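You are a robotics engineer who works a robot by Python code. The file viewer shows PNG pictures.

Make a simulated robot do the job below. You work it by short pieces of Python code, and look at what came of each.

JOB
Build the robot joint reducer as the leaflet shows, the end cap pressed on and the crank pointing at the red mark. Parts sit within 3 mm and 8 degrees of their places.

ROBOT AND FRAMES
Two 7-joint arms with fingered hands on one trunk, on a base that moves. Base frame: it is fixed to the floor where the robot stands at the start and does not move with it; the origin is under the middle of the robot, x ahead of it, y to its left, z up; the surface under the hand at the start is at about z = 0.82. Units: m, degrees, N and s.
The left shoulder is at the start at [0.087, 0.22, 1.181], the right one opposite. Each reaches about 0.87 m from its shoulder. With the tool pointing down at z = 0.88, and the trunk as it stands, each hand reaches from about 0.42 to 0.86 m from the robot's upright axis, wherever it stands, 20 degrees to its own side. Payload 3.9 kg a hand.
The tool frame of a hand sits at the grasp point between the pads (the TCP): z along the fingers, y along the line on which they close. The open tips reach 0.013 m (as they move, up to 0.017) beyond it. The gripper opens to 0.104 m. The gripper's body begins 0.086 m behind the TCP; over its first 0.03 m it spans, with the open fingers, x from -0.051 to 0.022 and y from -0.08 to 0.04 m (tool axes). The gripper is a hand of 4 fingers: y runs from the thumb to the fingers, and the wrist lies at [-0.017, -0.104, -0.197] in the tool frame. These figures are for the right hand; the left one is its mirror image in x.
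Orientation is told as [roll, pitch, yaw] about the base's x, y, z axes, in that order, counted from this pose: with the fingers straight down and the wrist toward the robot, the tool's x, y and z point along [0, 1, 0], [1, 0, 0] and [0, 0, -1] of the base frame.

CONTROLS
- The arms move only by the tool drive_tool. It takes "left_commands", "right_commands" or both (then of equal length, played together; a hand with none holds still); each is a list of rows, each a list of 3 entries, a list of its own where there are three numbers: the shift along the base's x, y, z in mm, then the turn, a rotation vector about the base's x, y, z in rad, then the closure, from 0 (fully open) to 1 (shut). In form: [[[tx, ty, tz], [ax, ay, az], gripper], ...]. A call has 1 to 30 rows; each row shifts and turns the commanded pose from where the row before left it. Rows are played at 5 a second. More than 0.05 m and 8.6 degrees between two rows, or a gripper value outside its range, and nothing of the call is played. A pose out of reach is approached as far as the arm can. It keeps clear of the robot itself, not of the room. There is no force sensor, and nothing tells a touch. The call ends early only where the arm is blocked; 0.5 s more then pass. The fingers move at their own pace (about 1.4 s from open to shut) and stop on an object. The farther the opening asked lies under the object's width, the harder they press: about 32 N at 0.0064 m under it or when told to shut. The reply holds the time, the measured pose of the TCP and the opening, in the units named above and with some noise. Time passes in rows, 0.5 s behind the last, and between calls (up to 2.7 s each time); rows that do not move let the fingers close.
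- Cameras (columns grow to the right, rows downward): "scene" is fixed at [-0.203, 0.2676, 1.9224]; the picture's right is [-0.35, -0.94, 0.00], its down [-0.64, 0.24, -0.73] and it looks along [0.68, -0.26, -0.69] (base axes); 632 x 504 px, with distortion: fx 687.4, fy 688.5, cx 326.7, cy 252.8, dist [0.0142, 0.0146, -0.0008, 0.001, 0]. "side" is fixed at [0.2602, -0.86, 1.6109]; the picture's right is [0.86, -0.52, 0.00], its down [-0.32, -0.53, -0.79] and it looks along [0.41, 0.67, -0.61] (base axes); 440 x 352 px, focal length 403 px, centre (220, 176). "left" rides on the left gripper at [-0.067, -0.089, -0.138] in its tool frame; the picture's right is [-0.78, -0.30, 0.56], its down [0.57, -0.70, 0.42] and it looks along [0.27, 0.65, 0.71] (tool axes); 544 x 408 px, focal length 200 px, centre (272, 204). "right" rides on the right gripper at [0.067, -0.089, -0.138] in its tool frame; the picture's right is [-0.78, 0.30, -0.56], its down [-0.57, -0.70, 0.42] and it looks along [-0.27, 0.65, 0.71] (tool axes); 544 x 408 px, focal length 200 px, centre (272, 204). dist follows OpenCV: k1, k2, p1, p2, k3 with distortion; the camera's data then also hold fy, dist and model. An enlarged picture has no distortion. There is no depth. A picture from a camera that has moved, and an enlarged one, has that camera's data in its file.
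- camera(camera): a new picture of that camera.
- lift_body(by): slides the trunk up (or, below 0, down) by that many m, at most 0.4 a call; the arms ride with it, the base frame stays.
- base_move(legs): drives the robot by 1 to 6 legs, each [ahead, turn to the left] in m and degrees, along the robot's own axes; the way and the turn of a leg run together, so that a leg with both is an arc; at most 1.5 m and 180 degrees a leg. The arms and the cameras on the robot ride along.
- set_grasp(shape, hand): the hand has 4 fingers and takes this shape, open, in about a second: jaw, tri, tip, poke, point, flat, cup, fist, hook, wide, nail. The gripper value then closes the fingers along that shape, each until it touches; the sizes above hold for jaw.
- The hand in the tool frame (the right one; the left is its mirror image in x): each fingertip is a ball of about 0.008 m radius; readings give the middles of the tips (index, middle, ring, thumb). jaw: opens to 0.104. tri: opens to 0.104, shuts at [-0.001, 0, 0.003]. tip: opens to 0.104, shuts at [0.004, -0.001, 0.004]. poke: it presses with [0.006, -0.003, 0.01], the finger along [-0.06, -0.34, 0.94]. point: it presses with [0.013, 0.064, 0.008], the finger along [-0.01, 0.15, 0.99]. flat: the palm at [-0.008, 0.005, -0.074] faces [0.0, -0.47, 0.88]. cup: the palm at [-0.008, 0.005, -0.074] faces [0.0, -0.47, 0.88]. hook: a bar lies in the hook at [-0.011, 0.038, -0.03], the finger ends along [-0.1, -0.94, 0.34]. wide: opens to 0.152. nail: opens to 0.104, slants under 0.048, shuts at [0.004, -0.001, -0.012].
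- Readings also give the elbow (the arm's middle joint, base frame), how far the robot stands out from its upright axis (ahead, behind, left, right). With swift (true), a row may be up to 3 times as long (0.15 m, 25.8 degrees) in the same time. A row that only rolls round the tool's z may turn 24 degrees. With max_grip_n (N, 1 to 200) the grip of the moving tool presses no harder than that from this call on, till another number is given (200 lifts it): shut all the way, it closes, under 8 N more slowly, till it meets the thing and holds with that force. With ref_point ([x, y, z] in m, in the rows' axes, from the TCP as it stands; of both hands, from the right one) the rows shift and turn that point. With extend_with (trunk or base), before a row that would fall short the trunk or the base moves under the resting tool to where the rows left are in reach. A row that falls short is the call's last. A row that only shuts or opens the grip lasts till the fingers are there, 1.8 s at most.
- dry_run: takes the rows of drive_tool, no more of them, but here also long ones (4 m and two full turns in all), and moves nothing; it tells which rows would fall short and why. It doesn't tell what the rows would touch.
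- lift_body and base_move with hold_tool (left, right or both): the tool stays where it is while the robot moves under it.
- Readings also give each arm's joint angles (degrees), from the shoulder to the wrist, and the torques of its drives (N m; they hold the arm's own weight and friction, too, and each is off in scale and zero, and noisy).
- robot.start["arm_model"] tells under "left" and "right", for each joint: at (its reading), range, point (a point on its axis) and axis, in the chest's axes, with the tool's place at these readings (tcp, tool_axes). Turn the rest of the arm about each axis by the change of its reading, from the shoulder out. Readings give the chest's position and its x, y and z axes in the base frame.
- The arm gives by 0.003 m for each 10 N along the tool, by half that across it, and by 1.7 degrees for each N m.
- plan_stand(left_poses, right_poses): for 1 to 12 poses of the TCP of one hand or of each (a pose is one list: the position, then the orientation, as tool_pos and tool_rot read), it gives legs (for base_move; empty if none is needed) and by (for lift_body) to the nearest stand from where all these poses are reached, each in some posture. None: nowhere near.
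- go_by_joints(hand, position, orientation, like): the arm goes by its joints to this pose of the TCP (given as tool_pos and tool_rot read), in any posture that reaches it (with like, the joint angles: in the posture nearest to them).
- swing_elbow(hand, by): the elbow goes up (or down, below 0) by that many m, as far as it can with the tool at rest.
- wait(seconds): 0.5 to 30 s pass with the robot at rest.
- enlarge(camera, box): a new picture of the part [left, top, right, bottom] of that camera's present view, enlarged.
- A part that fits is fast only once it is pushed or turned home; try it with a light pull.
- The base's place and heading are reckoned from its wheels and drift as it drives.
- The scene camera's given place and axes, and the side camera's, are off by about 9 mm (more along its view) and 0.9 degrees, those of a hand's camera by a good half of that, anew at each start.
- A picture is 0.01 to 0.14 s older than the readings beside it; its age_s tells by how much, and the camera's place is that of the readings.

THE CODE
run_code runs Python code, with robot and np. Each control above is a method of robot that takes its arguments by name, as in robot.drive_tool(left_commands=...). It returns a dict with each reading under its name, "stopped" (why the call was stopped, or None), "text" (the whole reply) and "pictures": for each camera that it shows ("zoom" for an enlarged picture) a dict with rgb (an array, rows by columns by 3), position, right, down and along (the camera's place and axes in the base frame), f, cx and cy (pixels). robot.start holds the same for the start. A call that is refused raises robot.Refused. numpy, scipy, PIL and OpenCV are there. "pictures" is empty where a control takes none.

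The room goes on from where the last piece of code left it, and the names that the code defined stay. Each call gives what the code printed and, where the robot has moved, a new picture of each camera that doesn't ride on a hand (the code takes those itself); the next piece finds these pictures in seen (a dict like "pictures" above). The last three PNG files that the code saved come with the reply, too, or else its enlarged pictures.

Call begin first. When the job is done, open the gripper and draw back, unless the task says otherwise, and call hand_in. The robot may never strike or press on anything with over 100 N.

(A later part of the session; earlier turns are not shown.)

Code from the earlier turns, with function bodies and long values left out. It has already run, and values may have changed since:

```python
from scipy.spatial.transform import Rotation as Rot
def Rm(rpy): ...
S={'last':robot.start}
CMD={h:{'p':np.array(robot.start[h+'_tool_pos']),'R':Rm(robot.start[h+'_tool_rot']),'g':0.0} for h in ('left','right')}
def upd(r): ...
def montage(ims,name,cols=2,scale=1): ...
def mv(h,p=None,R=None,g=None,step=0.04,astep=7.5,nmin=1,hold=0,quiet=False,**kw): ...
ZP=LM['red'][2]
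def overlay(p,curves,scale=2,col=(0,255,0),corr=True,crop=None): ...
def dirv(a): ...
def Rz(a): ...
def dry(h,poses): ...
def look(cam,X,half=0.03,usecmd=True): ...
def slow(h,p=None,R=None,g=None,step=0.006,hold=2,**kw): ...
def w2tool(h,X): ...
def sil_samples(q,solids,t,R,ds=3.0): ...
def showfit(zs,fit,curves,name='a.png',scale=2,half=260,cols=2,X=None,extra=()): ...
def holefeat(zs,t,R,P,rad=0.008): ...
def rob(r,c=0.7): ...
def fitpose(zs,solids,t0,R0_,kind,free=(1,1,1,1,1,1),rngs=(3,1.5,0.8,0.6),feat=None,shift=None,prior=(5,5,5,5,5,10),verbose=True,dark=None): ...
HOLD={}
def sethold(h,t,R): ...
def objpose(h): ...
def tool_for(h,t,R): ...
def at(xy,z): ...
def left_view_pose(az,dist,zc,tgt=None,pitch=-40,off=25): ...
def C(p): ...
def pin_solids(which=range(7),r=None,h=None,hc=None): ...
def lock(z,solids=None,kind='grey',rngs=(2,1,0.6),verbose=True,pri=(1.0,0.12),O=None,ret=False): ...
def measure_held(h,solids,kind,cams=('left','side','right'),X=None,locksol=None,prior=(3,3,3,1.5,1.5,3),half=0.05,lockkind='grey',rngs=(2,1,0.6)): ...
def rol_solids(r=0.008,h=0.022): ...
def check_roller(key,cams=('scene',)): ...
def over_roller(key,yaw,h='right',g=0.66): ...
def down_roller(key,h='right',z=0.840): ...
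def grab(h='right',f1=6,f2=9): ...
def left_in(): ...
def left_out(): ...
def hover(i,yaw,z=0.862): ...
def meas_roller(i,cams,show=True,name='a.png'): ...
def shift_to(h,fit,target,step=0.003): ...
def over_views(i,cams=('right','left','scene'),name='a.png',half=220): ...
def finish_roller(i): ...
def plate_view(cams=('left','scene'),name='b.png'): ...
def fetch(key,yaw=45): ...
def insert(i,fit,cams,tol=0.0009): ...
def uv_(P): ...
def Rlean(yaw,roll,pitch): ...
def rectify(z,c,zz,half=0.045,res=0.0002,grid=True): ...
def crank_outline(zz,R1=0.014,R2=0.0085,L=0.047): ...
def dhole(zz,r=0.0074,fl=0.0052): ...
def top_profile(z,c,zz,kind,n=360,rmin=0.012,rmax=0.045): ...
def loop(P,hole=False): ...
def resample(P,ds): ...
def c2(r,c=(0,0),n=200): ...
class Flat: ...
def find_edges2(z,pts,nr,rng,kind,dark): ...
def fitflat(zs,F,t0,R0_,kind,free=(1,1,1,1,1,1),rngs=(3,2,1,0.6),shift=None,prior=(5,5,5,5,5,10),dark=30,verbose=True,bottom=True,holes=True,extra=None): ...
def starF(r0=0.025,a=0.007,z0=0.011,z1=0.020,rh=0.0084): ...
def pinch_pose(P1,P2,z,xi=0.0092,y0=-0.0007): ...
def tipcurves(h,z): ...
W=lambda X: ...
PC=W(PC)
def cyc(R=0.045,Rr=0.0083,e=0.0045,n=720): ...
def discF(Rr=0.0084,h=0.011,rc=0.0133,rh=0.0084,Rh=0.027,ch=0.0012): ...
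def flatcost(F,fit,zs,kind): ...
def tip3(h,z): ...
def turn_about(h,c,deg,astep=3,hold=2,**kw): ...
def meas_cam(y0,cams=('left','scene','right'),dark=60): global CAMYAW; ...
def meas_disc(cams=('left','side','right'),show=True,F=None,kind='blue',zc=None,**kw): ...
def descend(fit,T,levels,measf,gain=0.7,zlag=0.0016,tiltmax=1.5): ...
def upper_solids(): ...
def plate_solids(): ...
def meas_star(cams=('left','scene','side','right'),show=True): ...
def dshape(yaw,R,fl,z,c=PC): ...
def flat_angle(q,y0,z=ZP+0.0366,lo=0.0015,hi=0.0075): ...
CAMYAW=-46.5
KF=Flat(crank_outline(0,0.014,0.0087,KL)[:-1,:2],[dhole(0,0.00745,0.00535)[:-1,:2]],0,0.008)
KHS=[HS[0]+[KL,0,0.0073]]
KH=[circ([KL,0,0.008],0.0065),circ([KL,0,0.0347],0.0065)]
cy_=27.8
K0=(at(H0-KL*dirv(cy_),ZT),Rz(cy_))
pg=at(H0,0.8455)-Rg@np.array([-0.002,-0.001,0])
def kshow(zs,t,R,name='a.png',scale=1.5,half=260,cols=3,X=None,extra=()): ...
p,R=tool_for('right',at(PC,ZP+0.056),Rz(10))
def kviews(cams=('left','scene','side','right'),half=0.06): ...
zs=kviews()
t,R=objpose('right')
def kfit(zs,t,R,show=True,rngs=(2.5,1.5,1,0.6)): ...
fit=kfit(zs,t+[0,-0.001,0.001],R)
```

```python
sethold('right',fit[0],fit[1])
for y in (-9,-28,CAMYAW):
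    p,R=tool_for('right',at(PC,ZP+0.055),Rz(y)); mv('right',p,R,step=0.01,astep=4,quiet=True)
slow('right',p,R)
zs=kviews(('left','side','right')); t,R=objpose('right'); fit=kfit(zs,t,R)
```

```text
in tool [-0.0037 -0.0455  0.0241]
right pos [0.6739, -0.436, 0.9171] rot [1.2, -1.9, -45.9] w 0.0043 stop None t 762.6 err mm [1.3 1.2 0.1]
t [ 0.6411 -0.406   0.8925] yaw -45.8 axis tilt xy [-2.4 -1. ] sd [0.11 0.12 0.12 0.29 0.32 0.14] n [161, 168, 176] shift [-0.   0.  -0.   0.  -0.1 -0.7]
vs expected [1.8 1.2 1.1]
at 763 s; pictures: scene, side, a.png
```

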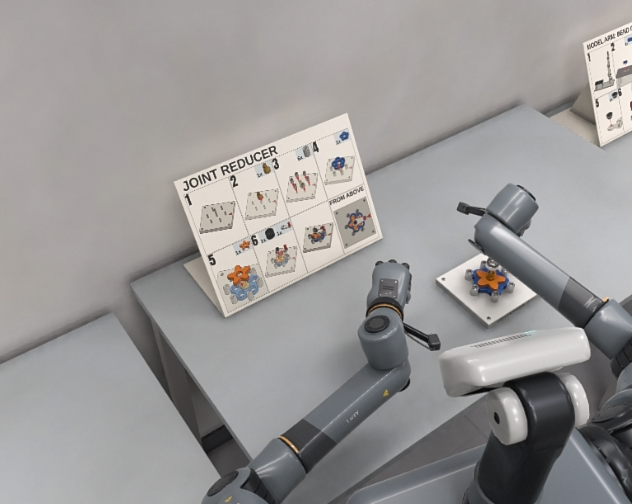

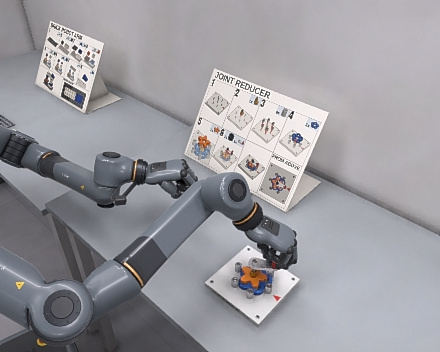

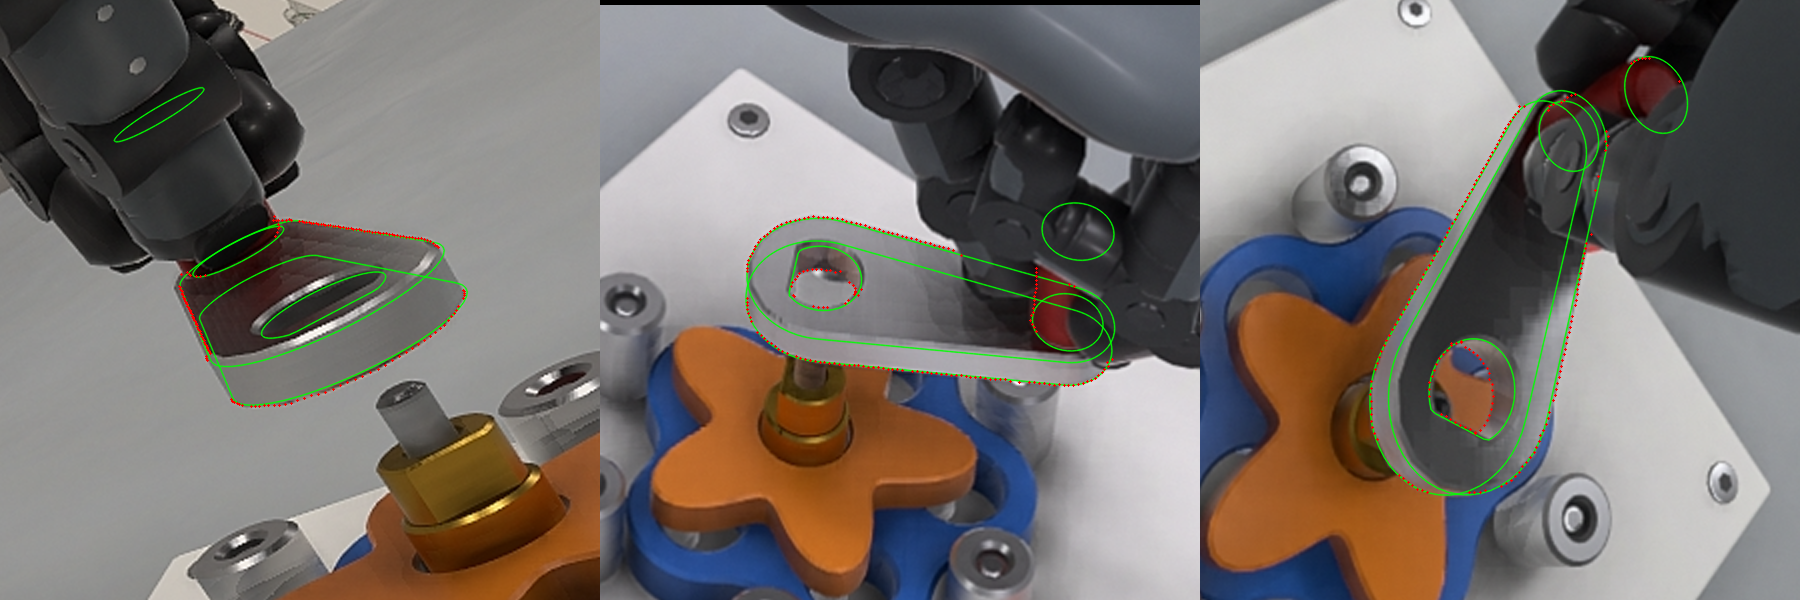

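```python
zs=kviews(); fit=kfit(zs,fit[0],Rz(-46))
print(Rot.from_matrix(CMD['right']['R']@Rm([0,0,0]).T).as_euler('xyz',degrees=True))
```

```text
t [ 0.6411 -0.4059  0.8924] yaw -45.8 axis tilt xy [-2.4 -0.9] sd [0.11 0.11 0.11 0.28 0.32 0.13] n [162, 99, 169, 174] shift [ 0.  -0.  -0.   0.1 -0.  -0.  -0.1 -0.8]
vs expected [-0.  0. -0.]
[  1.41078828  -1.6721337  -46.11446353]
at 763 s; pictures: a.png
```

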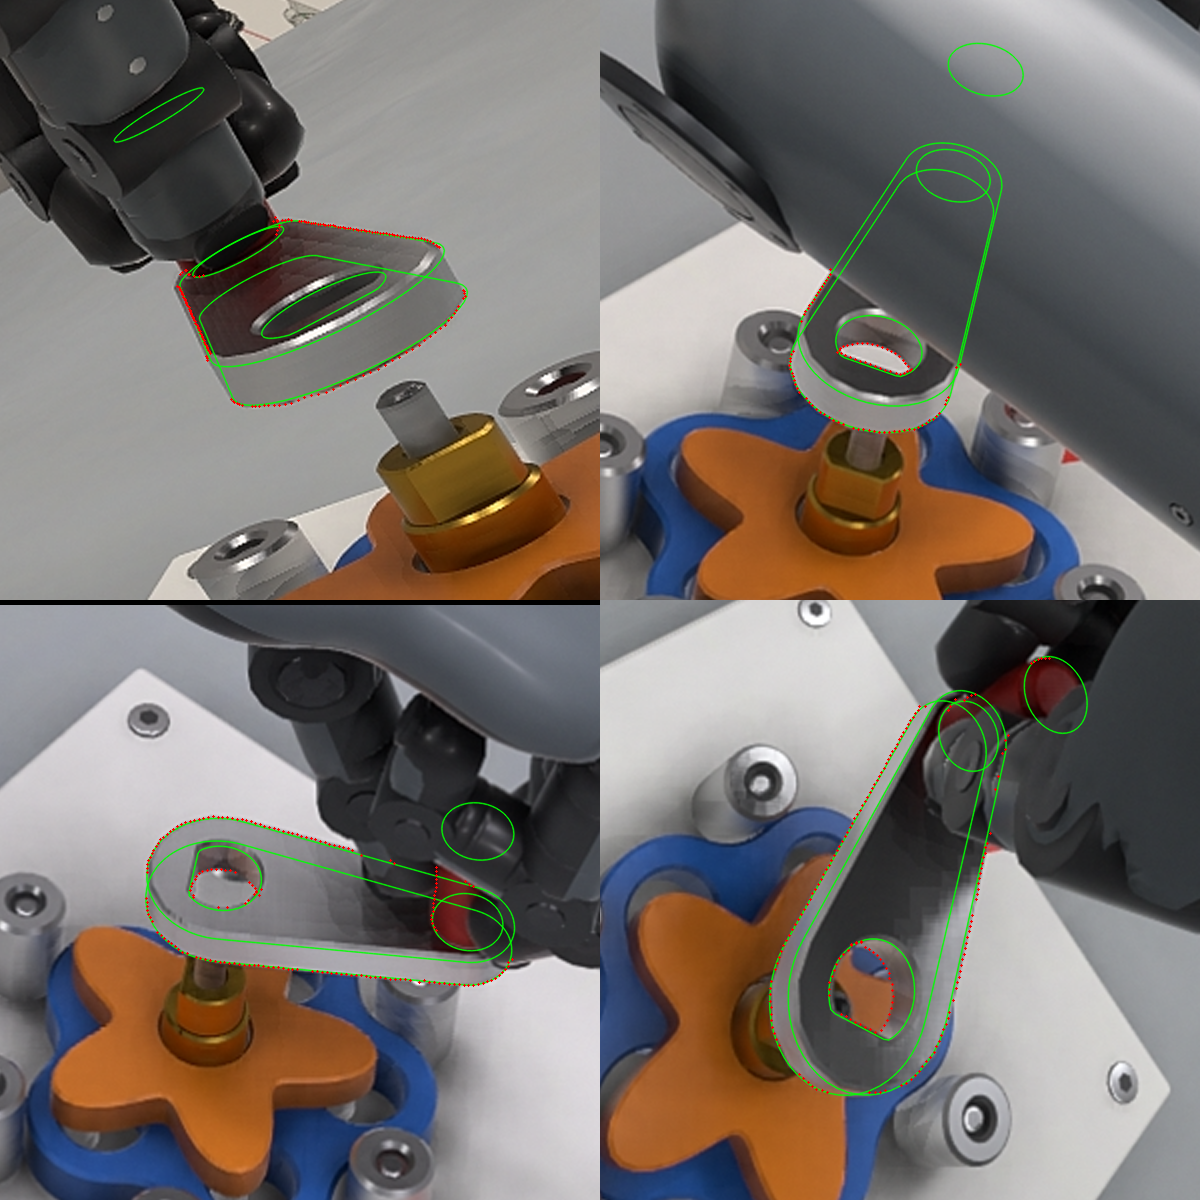

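```python
def kcorr(fit,zz,gain=0.8,rgain=0.7,step=0.002):
    t,R=objpose('right'); t2=t+gain*(fit[0]-t); dR=Rot.from_matrix(fit[1]@R.T).as_rotvec(); R2=Rot.from_rotvec(rgain*dR).as_matrix()@R
    HOLD['right']=(w2tool('right',t2),CMD['right']['R'].T@R2)
    p,R=tool_for('right',at(PC,ZP+zz),Rz(CAMYAW)); slow('right',p,R,step=step,quiet=True)
    zs=kviews(); t,R=objpose('right'); fit=kfit(zs,t,R,rngs=(2,1.2,0.6)); print('  vs target',((fit[0]-at(PC,ZP))*1000).round(1),'w',S['last']['right_gripper_width']); return zs,fit
zs,fit=kcorr(fit,0.051,gain=1,rgain=0.8)
zs,fit=kcorr(fit,0.0405)
```

```text
t [ 0.6391 -0.4075  0.887 ] yaw -46.6 axis tilt xy [-0.2 -0.4] sd [0.11 0.11 0.11 0.3  0.34 0.14] n [153, 89, 170, 165] shift [-0.  -0.  -0.   0.  -0.   0.  -0.2 -0.5]
vs expected [-0.2 -0.4 -0.4]
  vs target [-0.2 -0.4 50.6] w 0.0043
t [ 0.6391 -0.4073  0.877 ] yaw -46.5 axis tilt xy [-0.4 -0.6] sd [0.1  0.11 0.12 0.32 0.34 0.14] n [148, 71, 130, 137] shift [-0.  -0.   0.   0.  -0.  -0.  -0.4 -0.4]
vs expected [-0.2 -0.2  0. ]
  vs target [-0.2 -0.2 40.5] w 0.0044
at 766 s; pictures: scene, side, a.png
```

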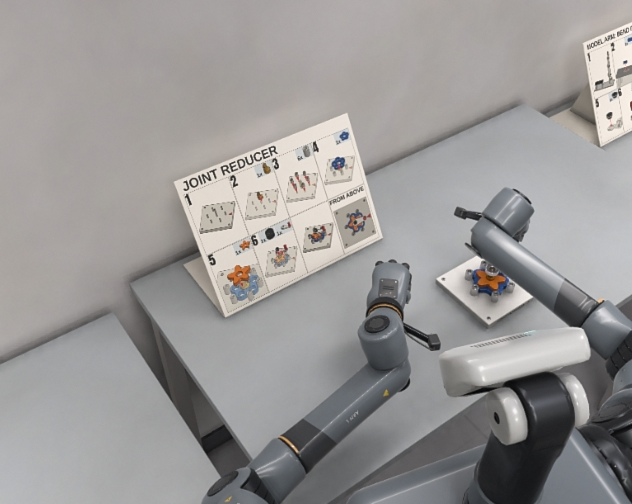

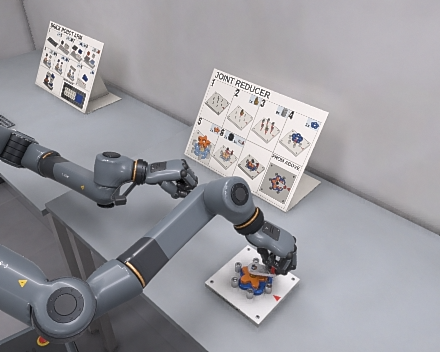

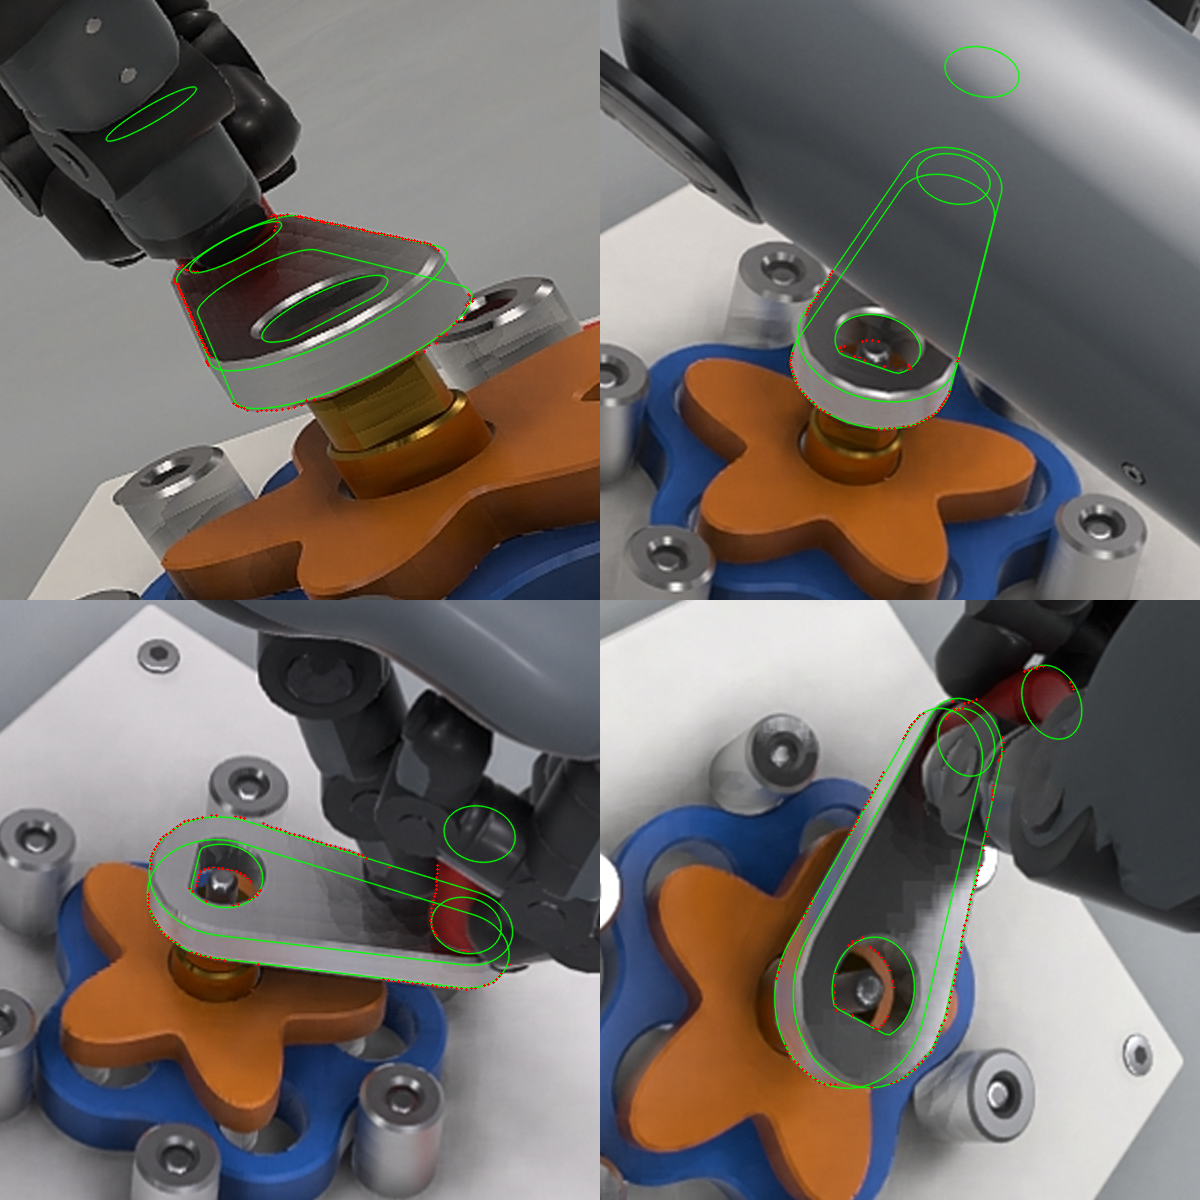

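```python
for zz in (0.038,0.0345,0.031):
    zs,fit=kcorr(fit,zz,gain=0.6,rgain=0.3,step=0.001)
    if fit[0][2]-ZP-zz>0.0012 or np.degrees(np.hypot(*fit[1][:2,2]))>1.8: print('LAG'); break
```

```text
t [ 0.6388 -0.4064  0.8747] yaw -46.5 axis tilt xy [-0.4 -0.3] sd [0.1  0.11 0.12 0.34 0.37 0.15] n [149, 57, 117, 106] shift [ 0.  -0.   0.   0.  -0.  -0.  -0.3 -0.5]
vs expected [-0.5  0.7  0.3]
  vs target [-0.5  0.7 38.3] w 0.0044
t [ 0.6397 -0.4086  0.8705] yaw -43.1 axis tilt xy [1.  2.2] sd [0.15 0.16 0.15 0.53 0.54 0.22] n [82, 35, 49, 94] shift [ 0.   0.  -0.  -0.  -0.  -0.   0.2 -0.1]
vs expected [ 0.4 -1.5 -0.4]
  vs target [ 0.4 -1.5 34.1] w 0.0035
LAG
at 768 s; pictures: scene, side, a.png
```

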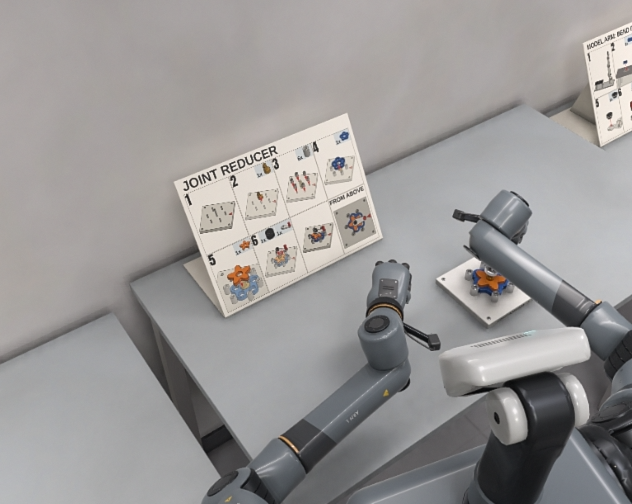

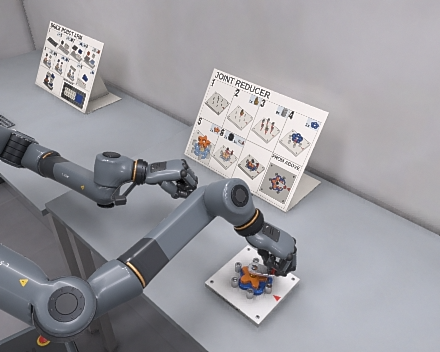

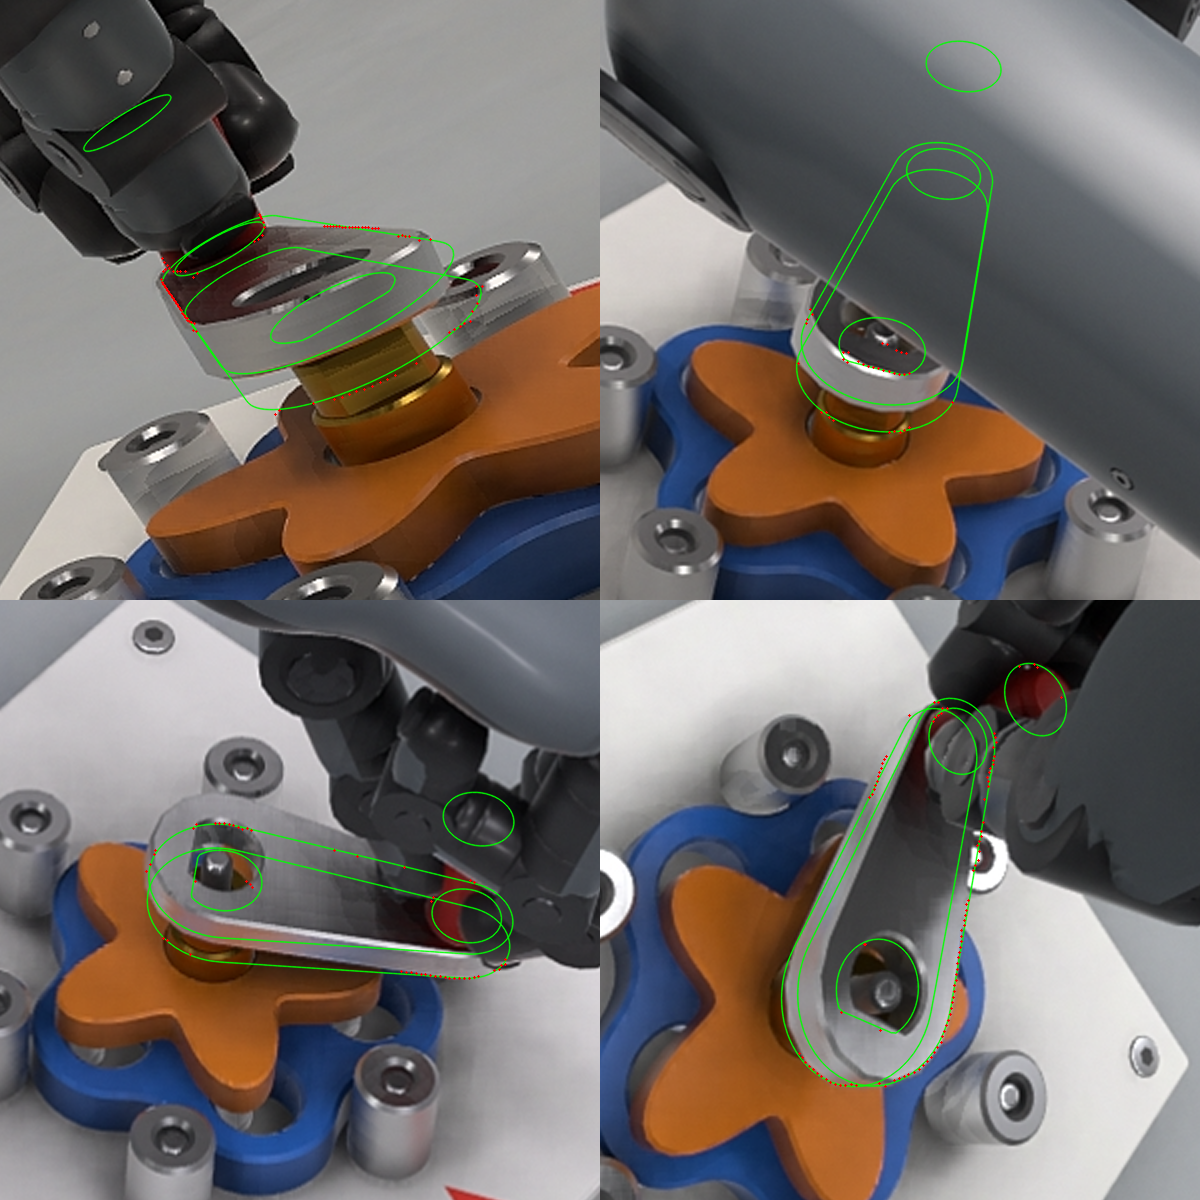

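```python
ax=dirv(-46.5+90)
t0=at(PC,ZP+0.039); R0=Rot.from_rotvec(np.radians(6)*ax).as_matrix()@Rz(-44.5)
fit=kfit(zs,t0,R0,rngs=(3,2,1.2,0.6))
print(((fit[0]-at(PC,ZP))*1000).round(1), S['last']['right_fingertips'], S['last']['right_tool_pos'],CMD['right']['p'])
```

```text
t [ 0.6404 -0.4059  0.8757] yaw -44.0 axis tilt xy [-0.8 -9. ] sd [0.11 0.11 0.12 0.29 0.32 0.17] n [147, 50, 123, 128] shift [-0.1  0.   0.1  0.  -0.   0.1  0.1 -0.2]
vs expected [1.1 1.2 0.3]
[ 1.1  1.2 39.3] [[0.0075, 0.0062, 0.0025], [-0.0105, 0.0075, 0.0045], [-0.0303, -0.004, -0.0648], [0.0, -0.0091, 0.0019]] [0.6746, -0.4375, 0.8949] [ 0.67205608 -0.4381941   0.89499364]
at 768 s; pictures: a.png
```

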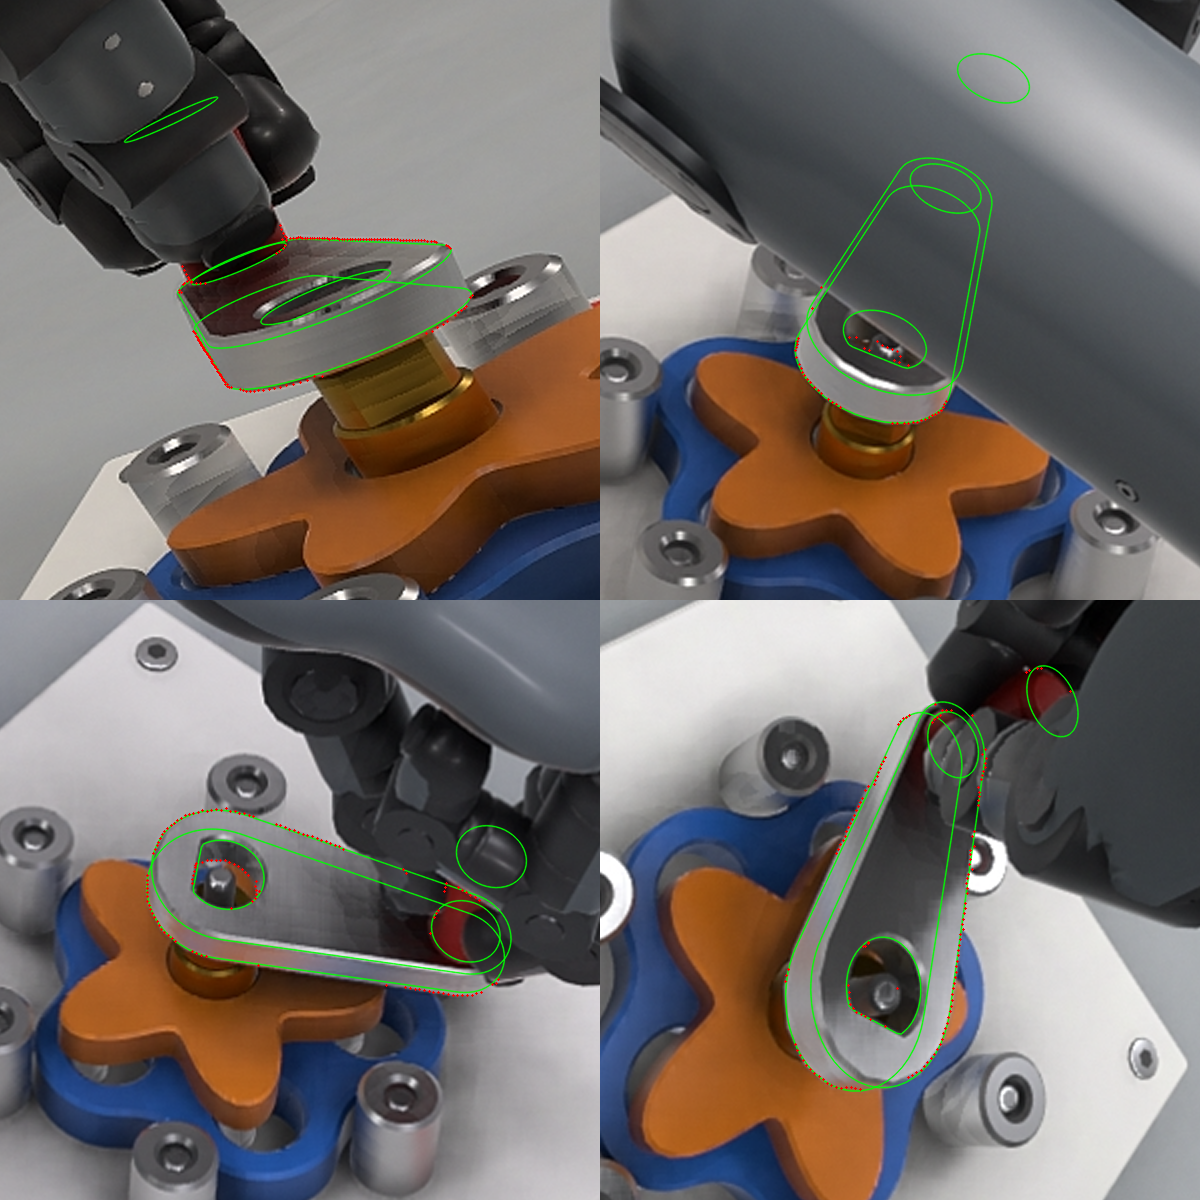

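```python
sethold('right',fit[0],fit[1])
Q=np.array([dirv(CAMYAW),dirv(CAMYAW+90),[0,0,1]])
def krep(fit):
    print('  along/cross/z',(Q@(fit[0]-at(PC,ZP))*1000).round(2),'pitch/roll',np.degrees(Q@fit[1][:,2])[:2].round(1),'yaw %.1f'%np.degrees(np.arctan2(fit[1][1,0],fit[1][0,0])),'w',S['last']['right_gripper_width'])
krep(fit)
p,R=tool_for('right',at(PC,ZP+0.0415),Rz(CAMYAW)); print(dry('right',[(p,R)]))
slow('right',CMD['right']['p']+[0,0,0.002],step=0.001,quiet=True)
mv('right',p,R,step=0.002,astep=1.5,hold=2)
zs=kviews(); t,R=objpose('right'); fit=kfit(zs,t,R); krep(fit)
upd(robot.wait(seconds=3))
zs=kviews(); fit=kfit(zs,fit[0],fit[1]); krep(fit); print(S['last']['right_fingertips'])
```

```text
in tool [-0.0004 -0.0456  0.0185]
  along/cross/z [-0.14  1.66 39.33] pitch/roll [ 6.  -6.8] yaw -44.0 w 0.0035
1 every row is in reach
right fingertips at the last pose, as now bent (base frame): [[0.681, -0.437, 0.899], [0.669, -0.45, 0.9], [0.648, -0.441, 0.969], [0.666, -0.43, 0.899]]
None
right pos [0.6712, -0.4387, 0.9033] rot [-7.7, -6.9, -48.1] w 0.0027 stop None t 771.2 err mm [ 1.1 -1.5  1.7]
t [ 0.6389 -0.408   0.8782] yaw -47.1 axis tilt xy [-1.1 -0.7] sd [0.11 0.12 0.12 0.26 0.3  0.15] n [139, 1, 142, 140] shift [-0.  -0.   0.   0.1  0.  -0.  -0.5 -0.4]
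vs expected [-0.5 -0.9  0.3]
  along/cross/z [ 0.31 -0.92 41.78] pitch/roll [-0.2 -1.2] yaw -47.1 w 0.0027
t [ 0.6391 -0.4076  0.8782] yaw -47.6 axis tilt xy [-1.  -0.7] sd [0.11 0.12 0.12 0.25 0.29 0.15] n [136, 0, 148, 146] shift [-0.  -0.   0.   0.  -0.   0.  -0.4 -0.4]
vs expected [ 0.2  0.4 -0. ]
  along/cross/z [ 0.19 -0.49 41.74] pitch/roll [-0.2 -1.2] yaw -47.6 w 0.0027
[[0.0071, 0.0061, 0.0035], [-0.0114, 0.007, 0.0037], [-0.0303, -0.004, -0.0648], [0.0, -0.0091, 0.0019]]
at 774 s; pictures: scene, side, a.png
```

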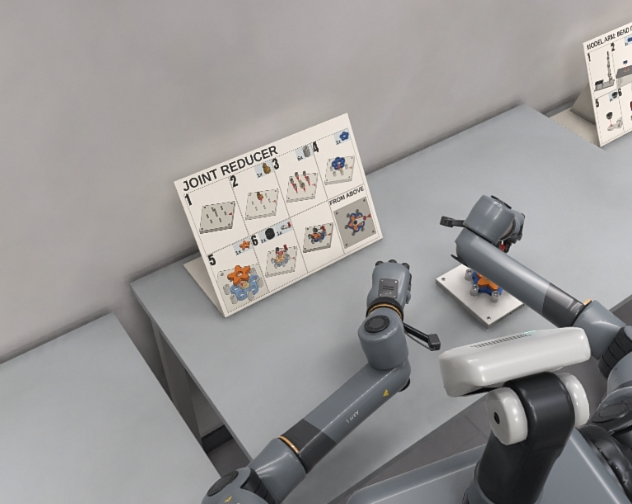

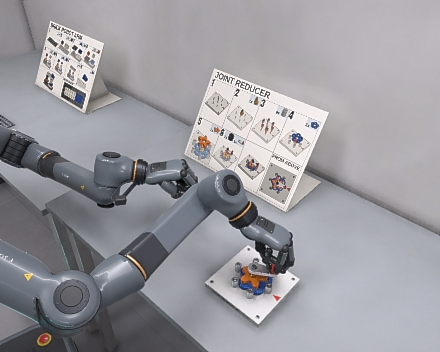

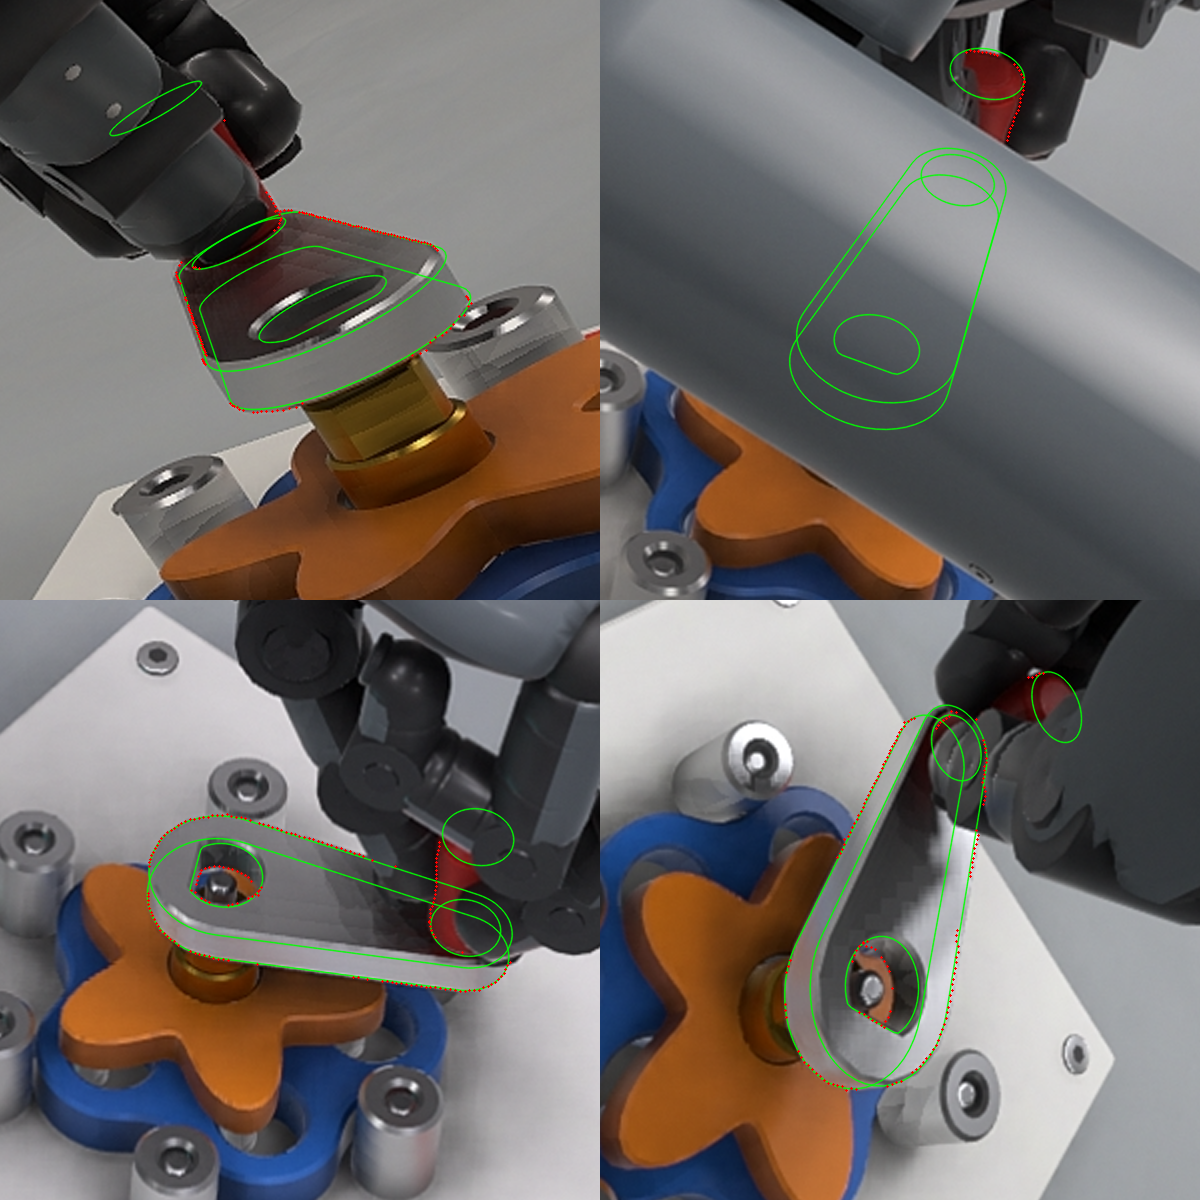

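```python
def kgo(fit,zz,al=0.0,cr=0.0,gain=0.9,rgain=0.0,step=0.001,hold=2,yaw=None):
    t,R=objpose('right'); t2=t+gain*(fit[0]-t)
    if rgain:
        R2=Rot.from_rotvec(rgain*Rot.from_matrix(fit[1]@R.T).as_rotvec()).as_matrix()@R
    else: R2=R
    HOLD['right']=(w2tool('right',t2),CMD['right']['R'].T@R2)
    p,R=tool_for('right',at(PC,ZP+zz)+al*Q[0]+cr*Q[1],Rz(CAMYAW if yaw is None else yaw)); slow('right',p,R,step=step,quiet=True,hold=hold)
    zs=kviews(('left','side','right')); t,R=objpose('right'); fit=fitflat(zs,KF,t,R,'grey',dark=45,rngs=(2.5,1.5,1,0.6),extra=(KHS,'red',12),verbose=False); krep(fit)
    showfit(zs,fit,KF.curves()+KH,scale=2,half=300,cols=3,X=fit[0]+fit[1]@np.array([0.012,0,0.002]))
    return zs,fit
zs,fit=kgo(fit,0.0385,al=0.0001,rgain=0.7,gain=1)
for k in range(3):
    e=Q@(fit[0]-at(PC,ZP))*1000
    if abs(e[0]-0.1)<0.25 and abs(e[1])<0.3: break
    zs,fit=kgo(fit,0.0378,al=0.0001,gain=0.7)
```

```text
along/cross/z [-0.31 -0.18 38.47] pitch/roll [-0.4  0.1] yaw -47.1 w 0.0027
  along/cross/z [-0.05  0.09 37.98] pitch/roll [-0.3 -0.1] yaw -47.1 w 0.0027
at 777 s; pictures: scene, side, a.png
```

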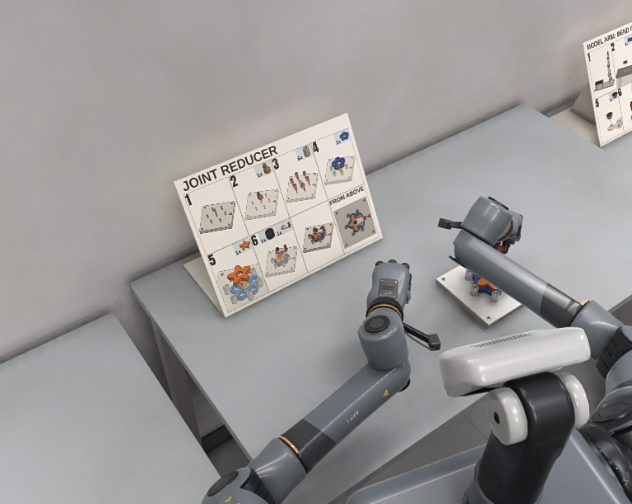

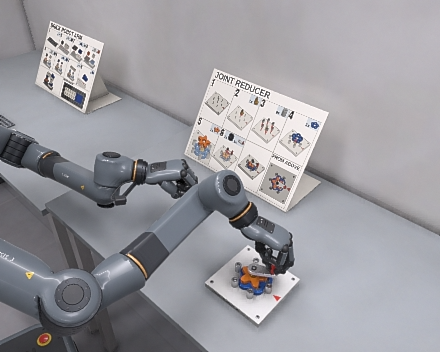

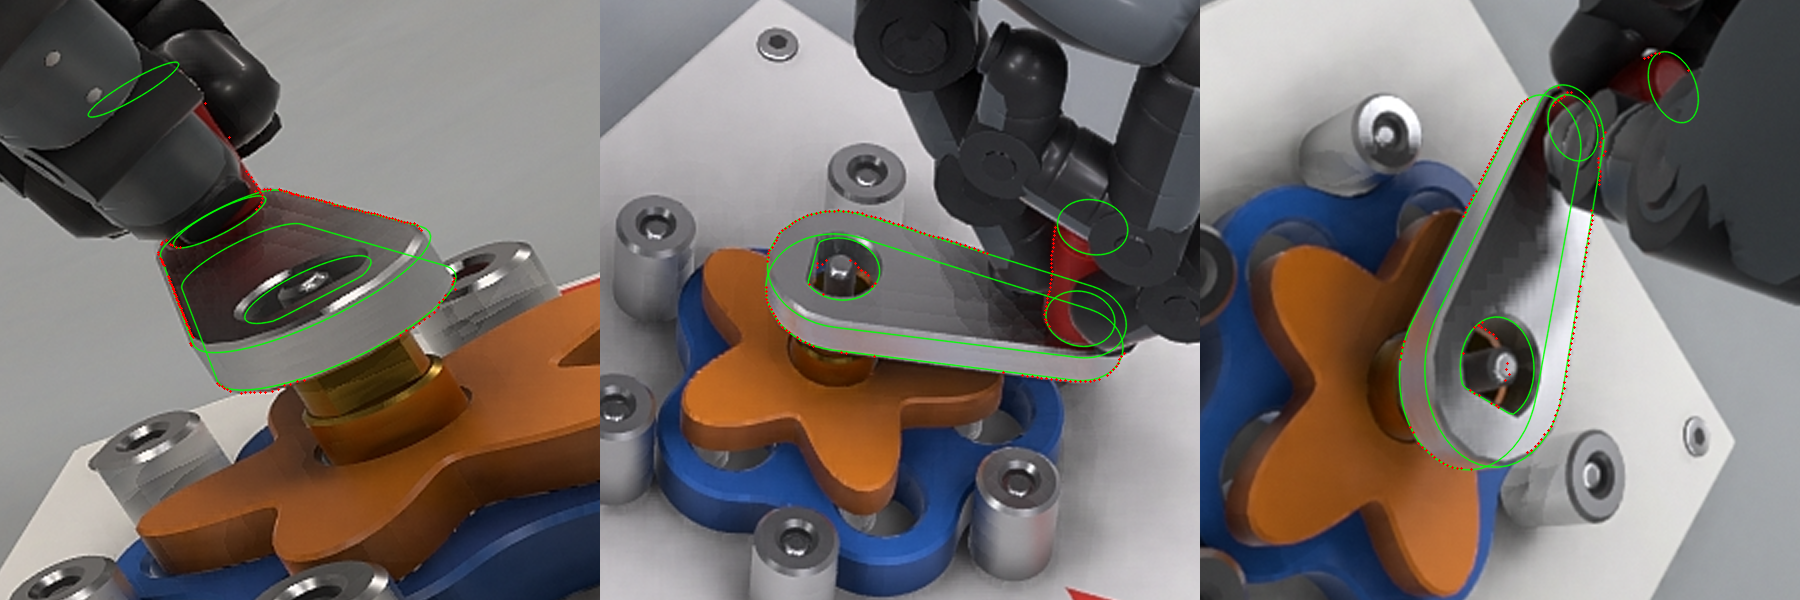

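```python
for zz in (0.0365,0.035,0.033,0.0305,0.028):
    zs,fit=kgo(fit,zz,al=0.0001,gain=0.4,step=0.0007)
    if fit[0][2]-ZP-zz>0.0008 or np.degrees(np.hypot(*fit[1][:2,2]))>1.8: print('LAG'); break
```

```text
along/cross/z [-0.45  0.14 35.87] pitch/roll [-0.4  0.2] yaw -46.9 w 0.0024
  along/cross/z [-5.20e-01 -2.00e-02  3.53e+01] pitch/roll [-1.   0.2] yaw -46.9 w 0.0023
  along/cross/z [-0.29  0.34 33.14] pitch/roll [-0.9  0. ] yaw -46.3 w 0.0024
  along/cross/z [ 0.16  0.25 30.78] pitch/roll [-0.   1.7] yaw -46.6 w 0.0001
  along/cross/z [-0.25  0.42 30.36] pitch/roll [1.9 0.5] yaw -45.9 w 0.0001
LAG
at 784 s; pictures: scene, side, a.png
```

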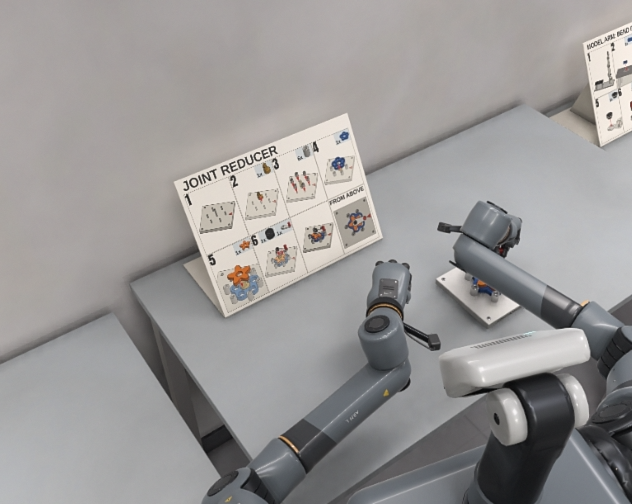

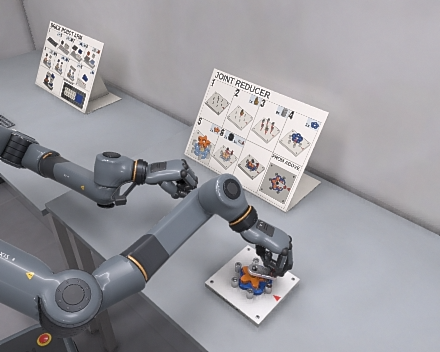

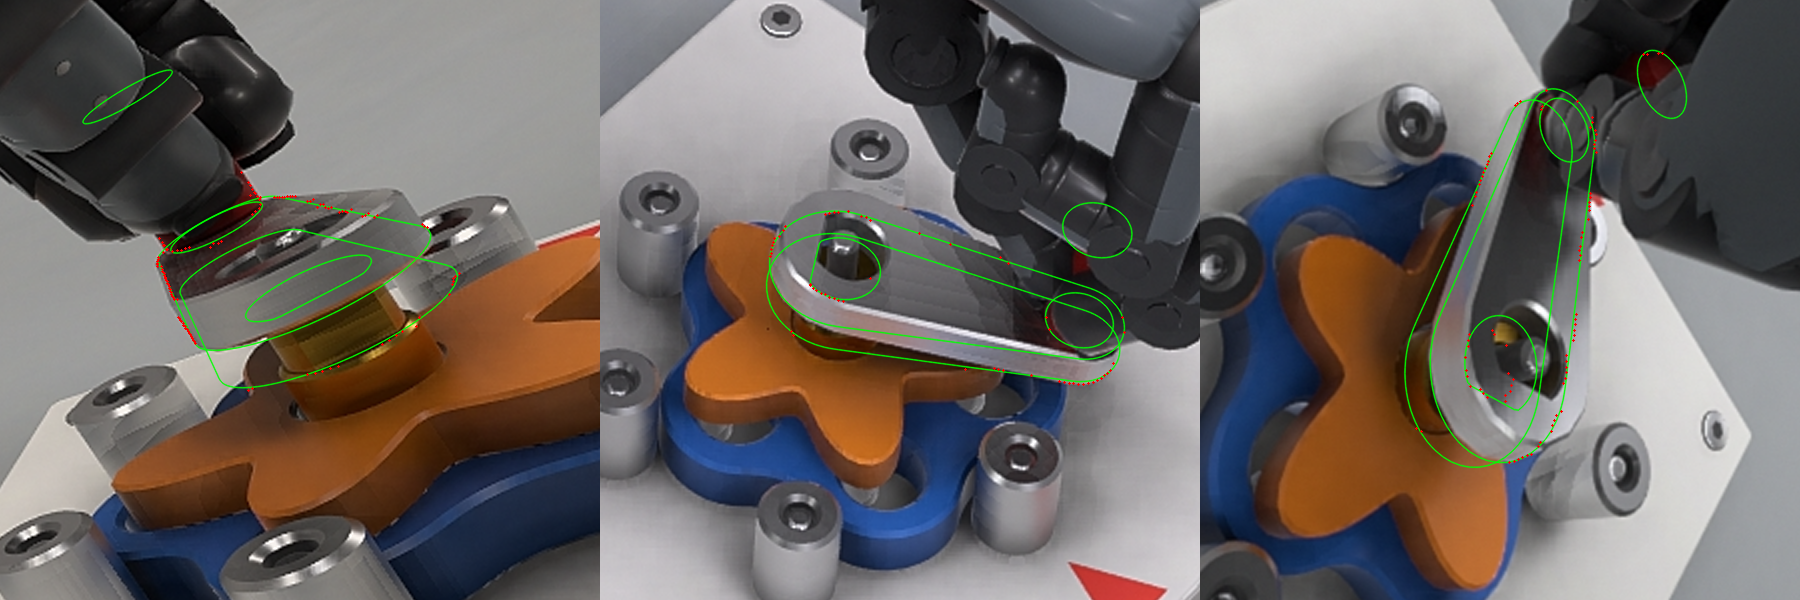

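```python
t0=at(PC,ZP+0.036); R0=Rot.from_rotvec(np.radians(10)*ax).as_matrix()@Rz(-46)
fit=kfit(zs,t0,R0,rngs=(3,2,1.2,0.6)); krep(fit); print(S['last']['right_fingertips'])
z2=[look(c,at(PC,0.872)+0.02*Q[0],0.04) for c in ('left','side','right','scene')]
montage(z2,'b.png',2,scale=1.4)
```

```text
t [ 0.6393 -0.4068  0.8729] yaw -45.8 axis tilt xy [ 7. -7.] sd [0.13 0.13 0.13 0.3  0.38 0.18] n [147, 108, 115] shift [ 0.  -0.  -0.  -0.  -0.1 -0.1]
vs expected [0.  0.3 0.5]
  along/cross/z [-0.22  0.25 36.5 ] pitch/roll [9.9 0.3] yaw -45.8 w 0.0001
[[0.0072, 0.006, 0.0037], [-0.0111, 0.0037, 0.0037], [-0.0303, -0.004, -0.0648], [0.0004, -0.0045, 0.0016]]
at 784 s; pictures: a.png, b.png
```

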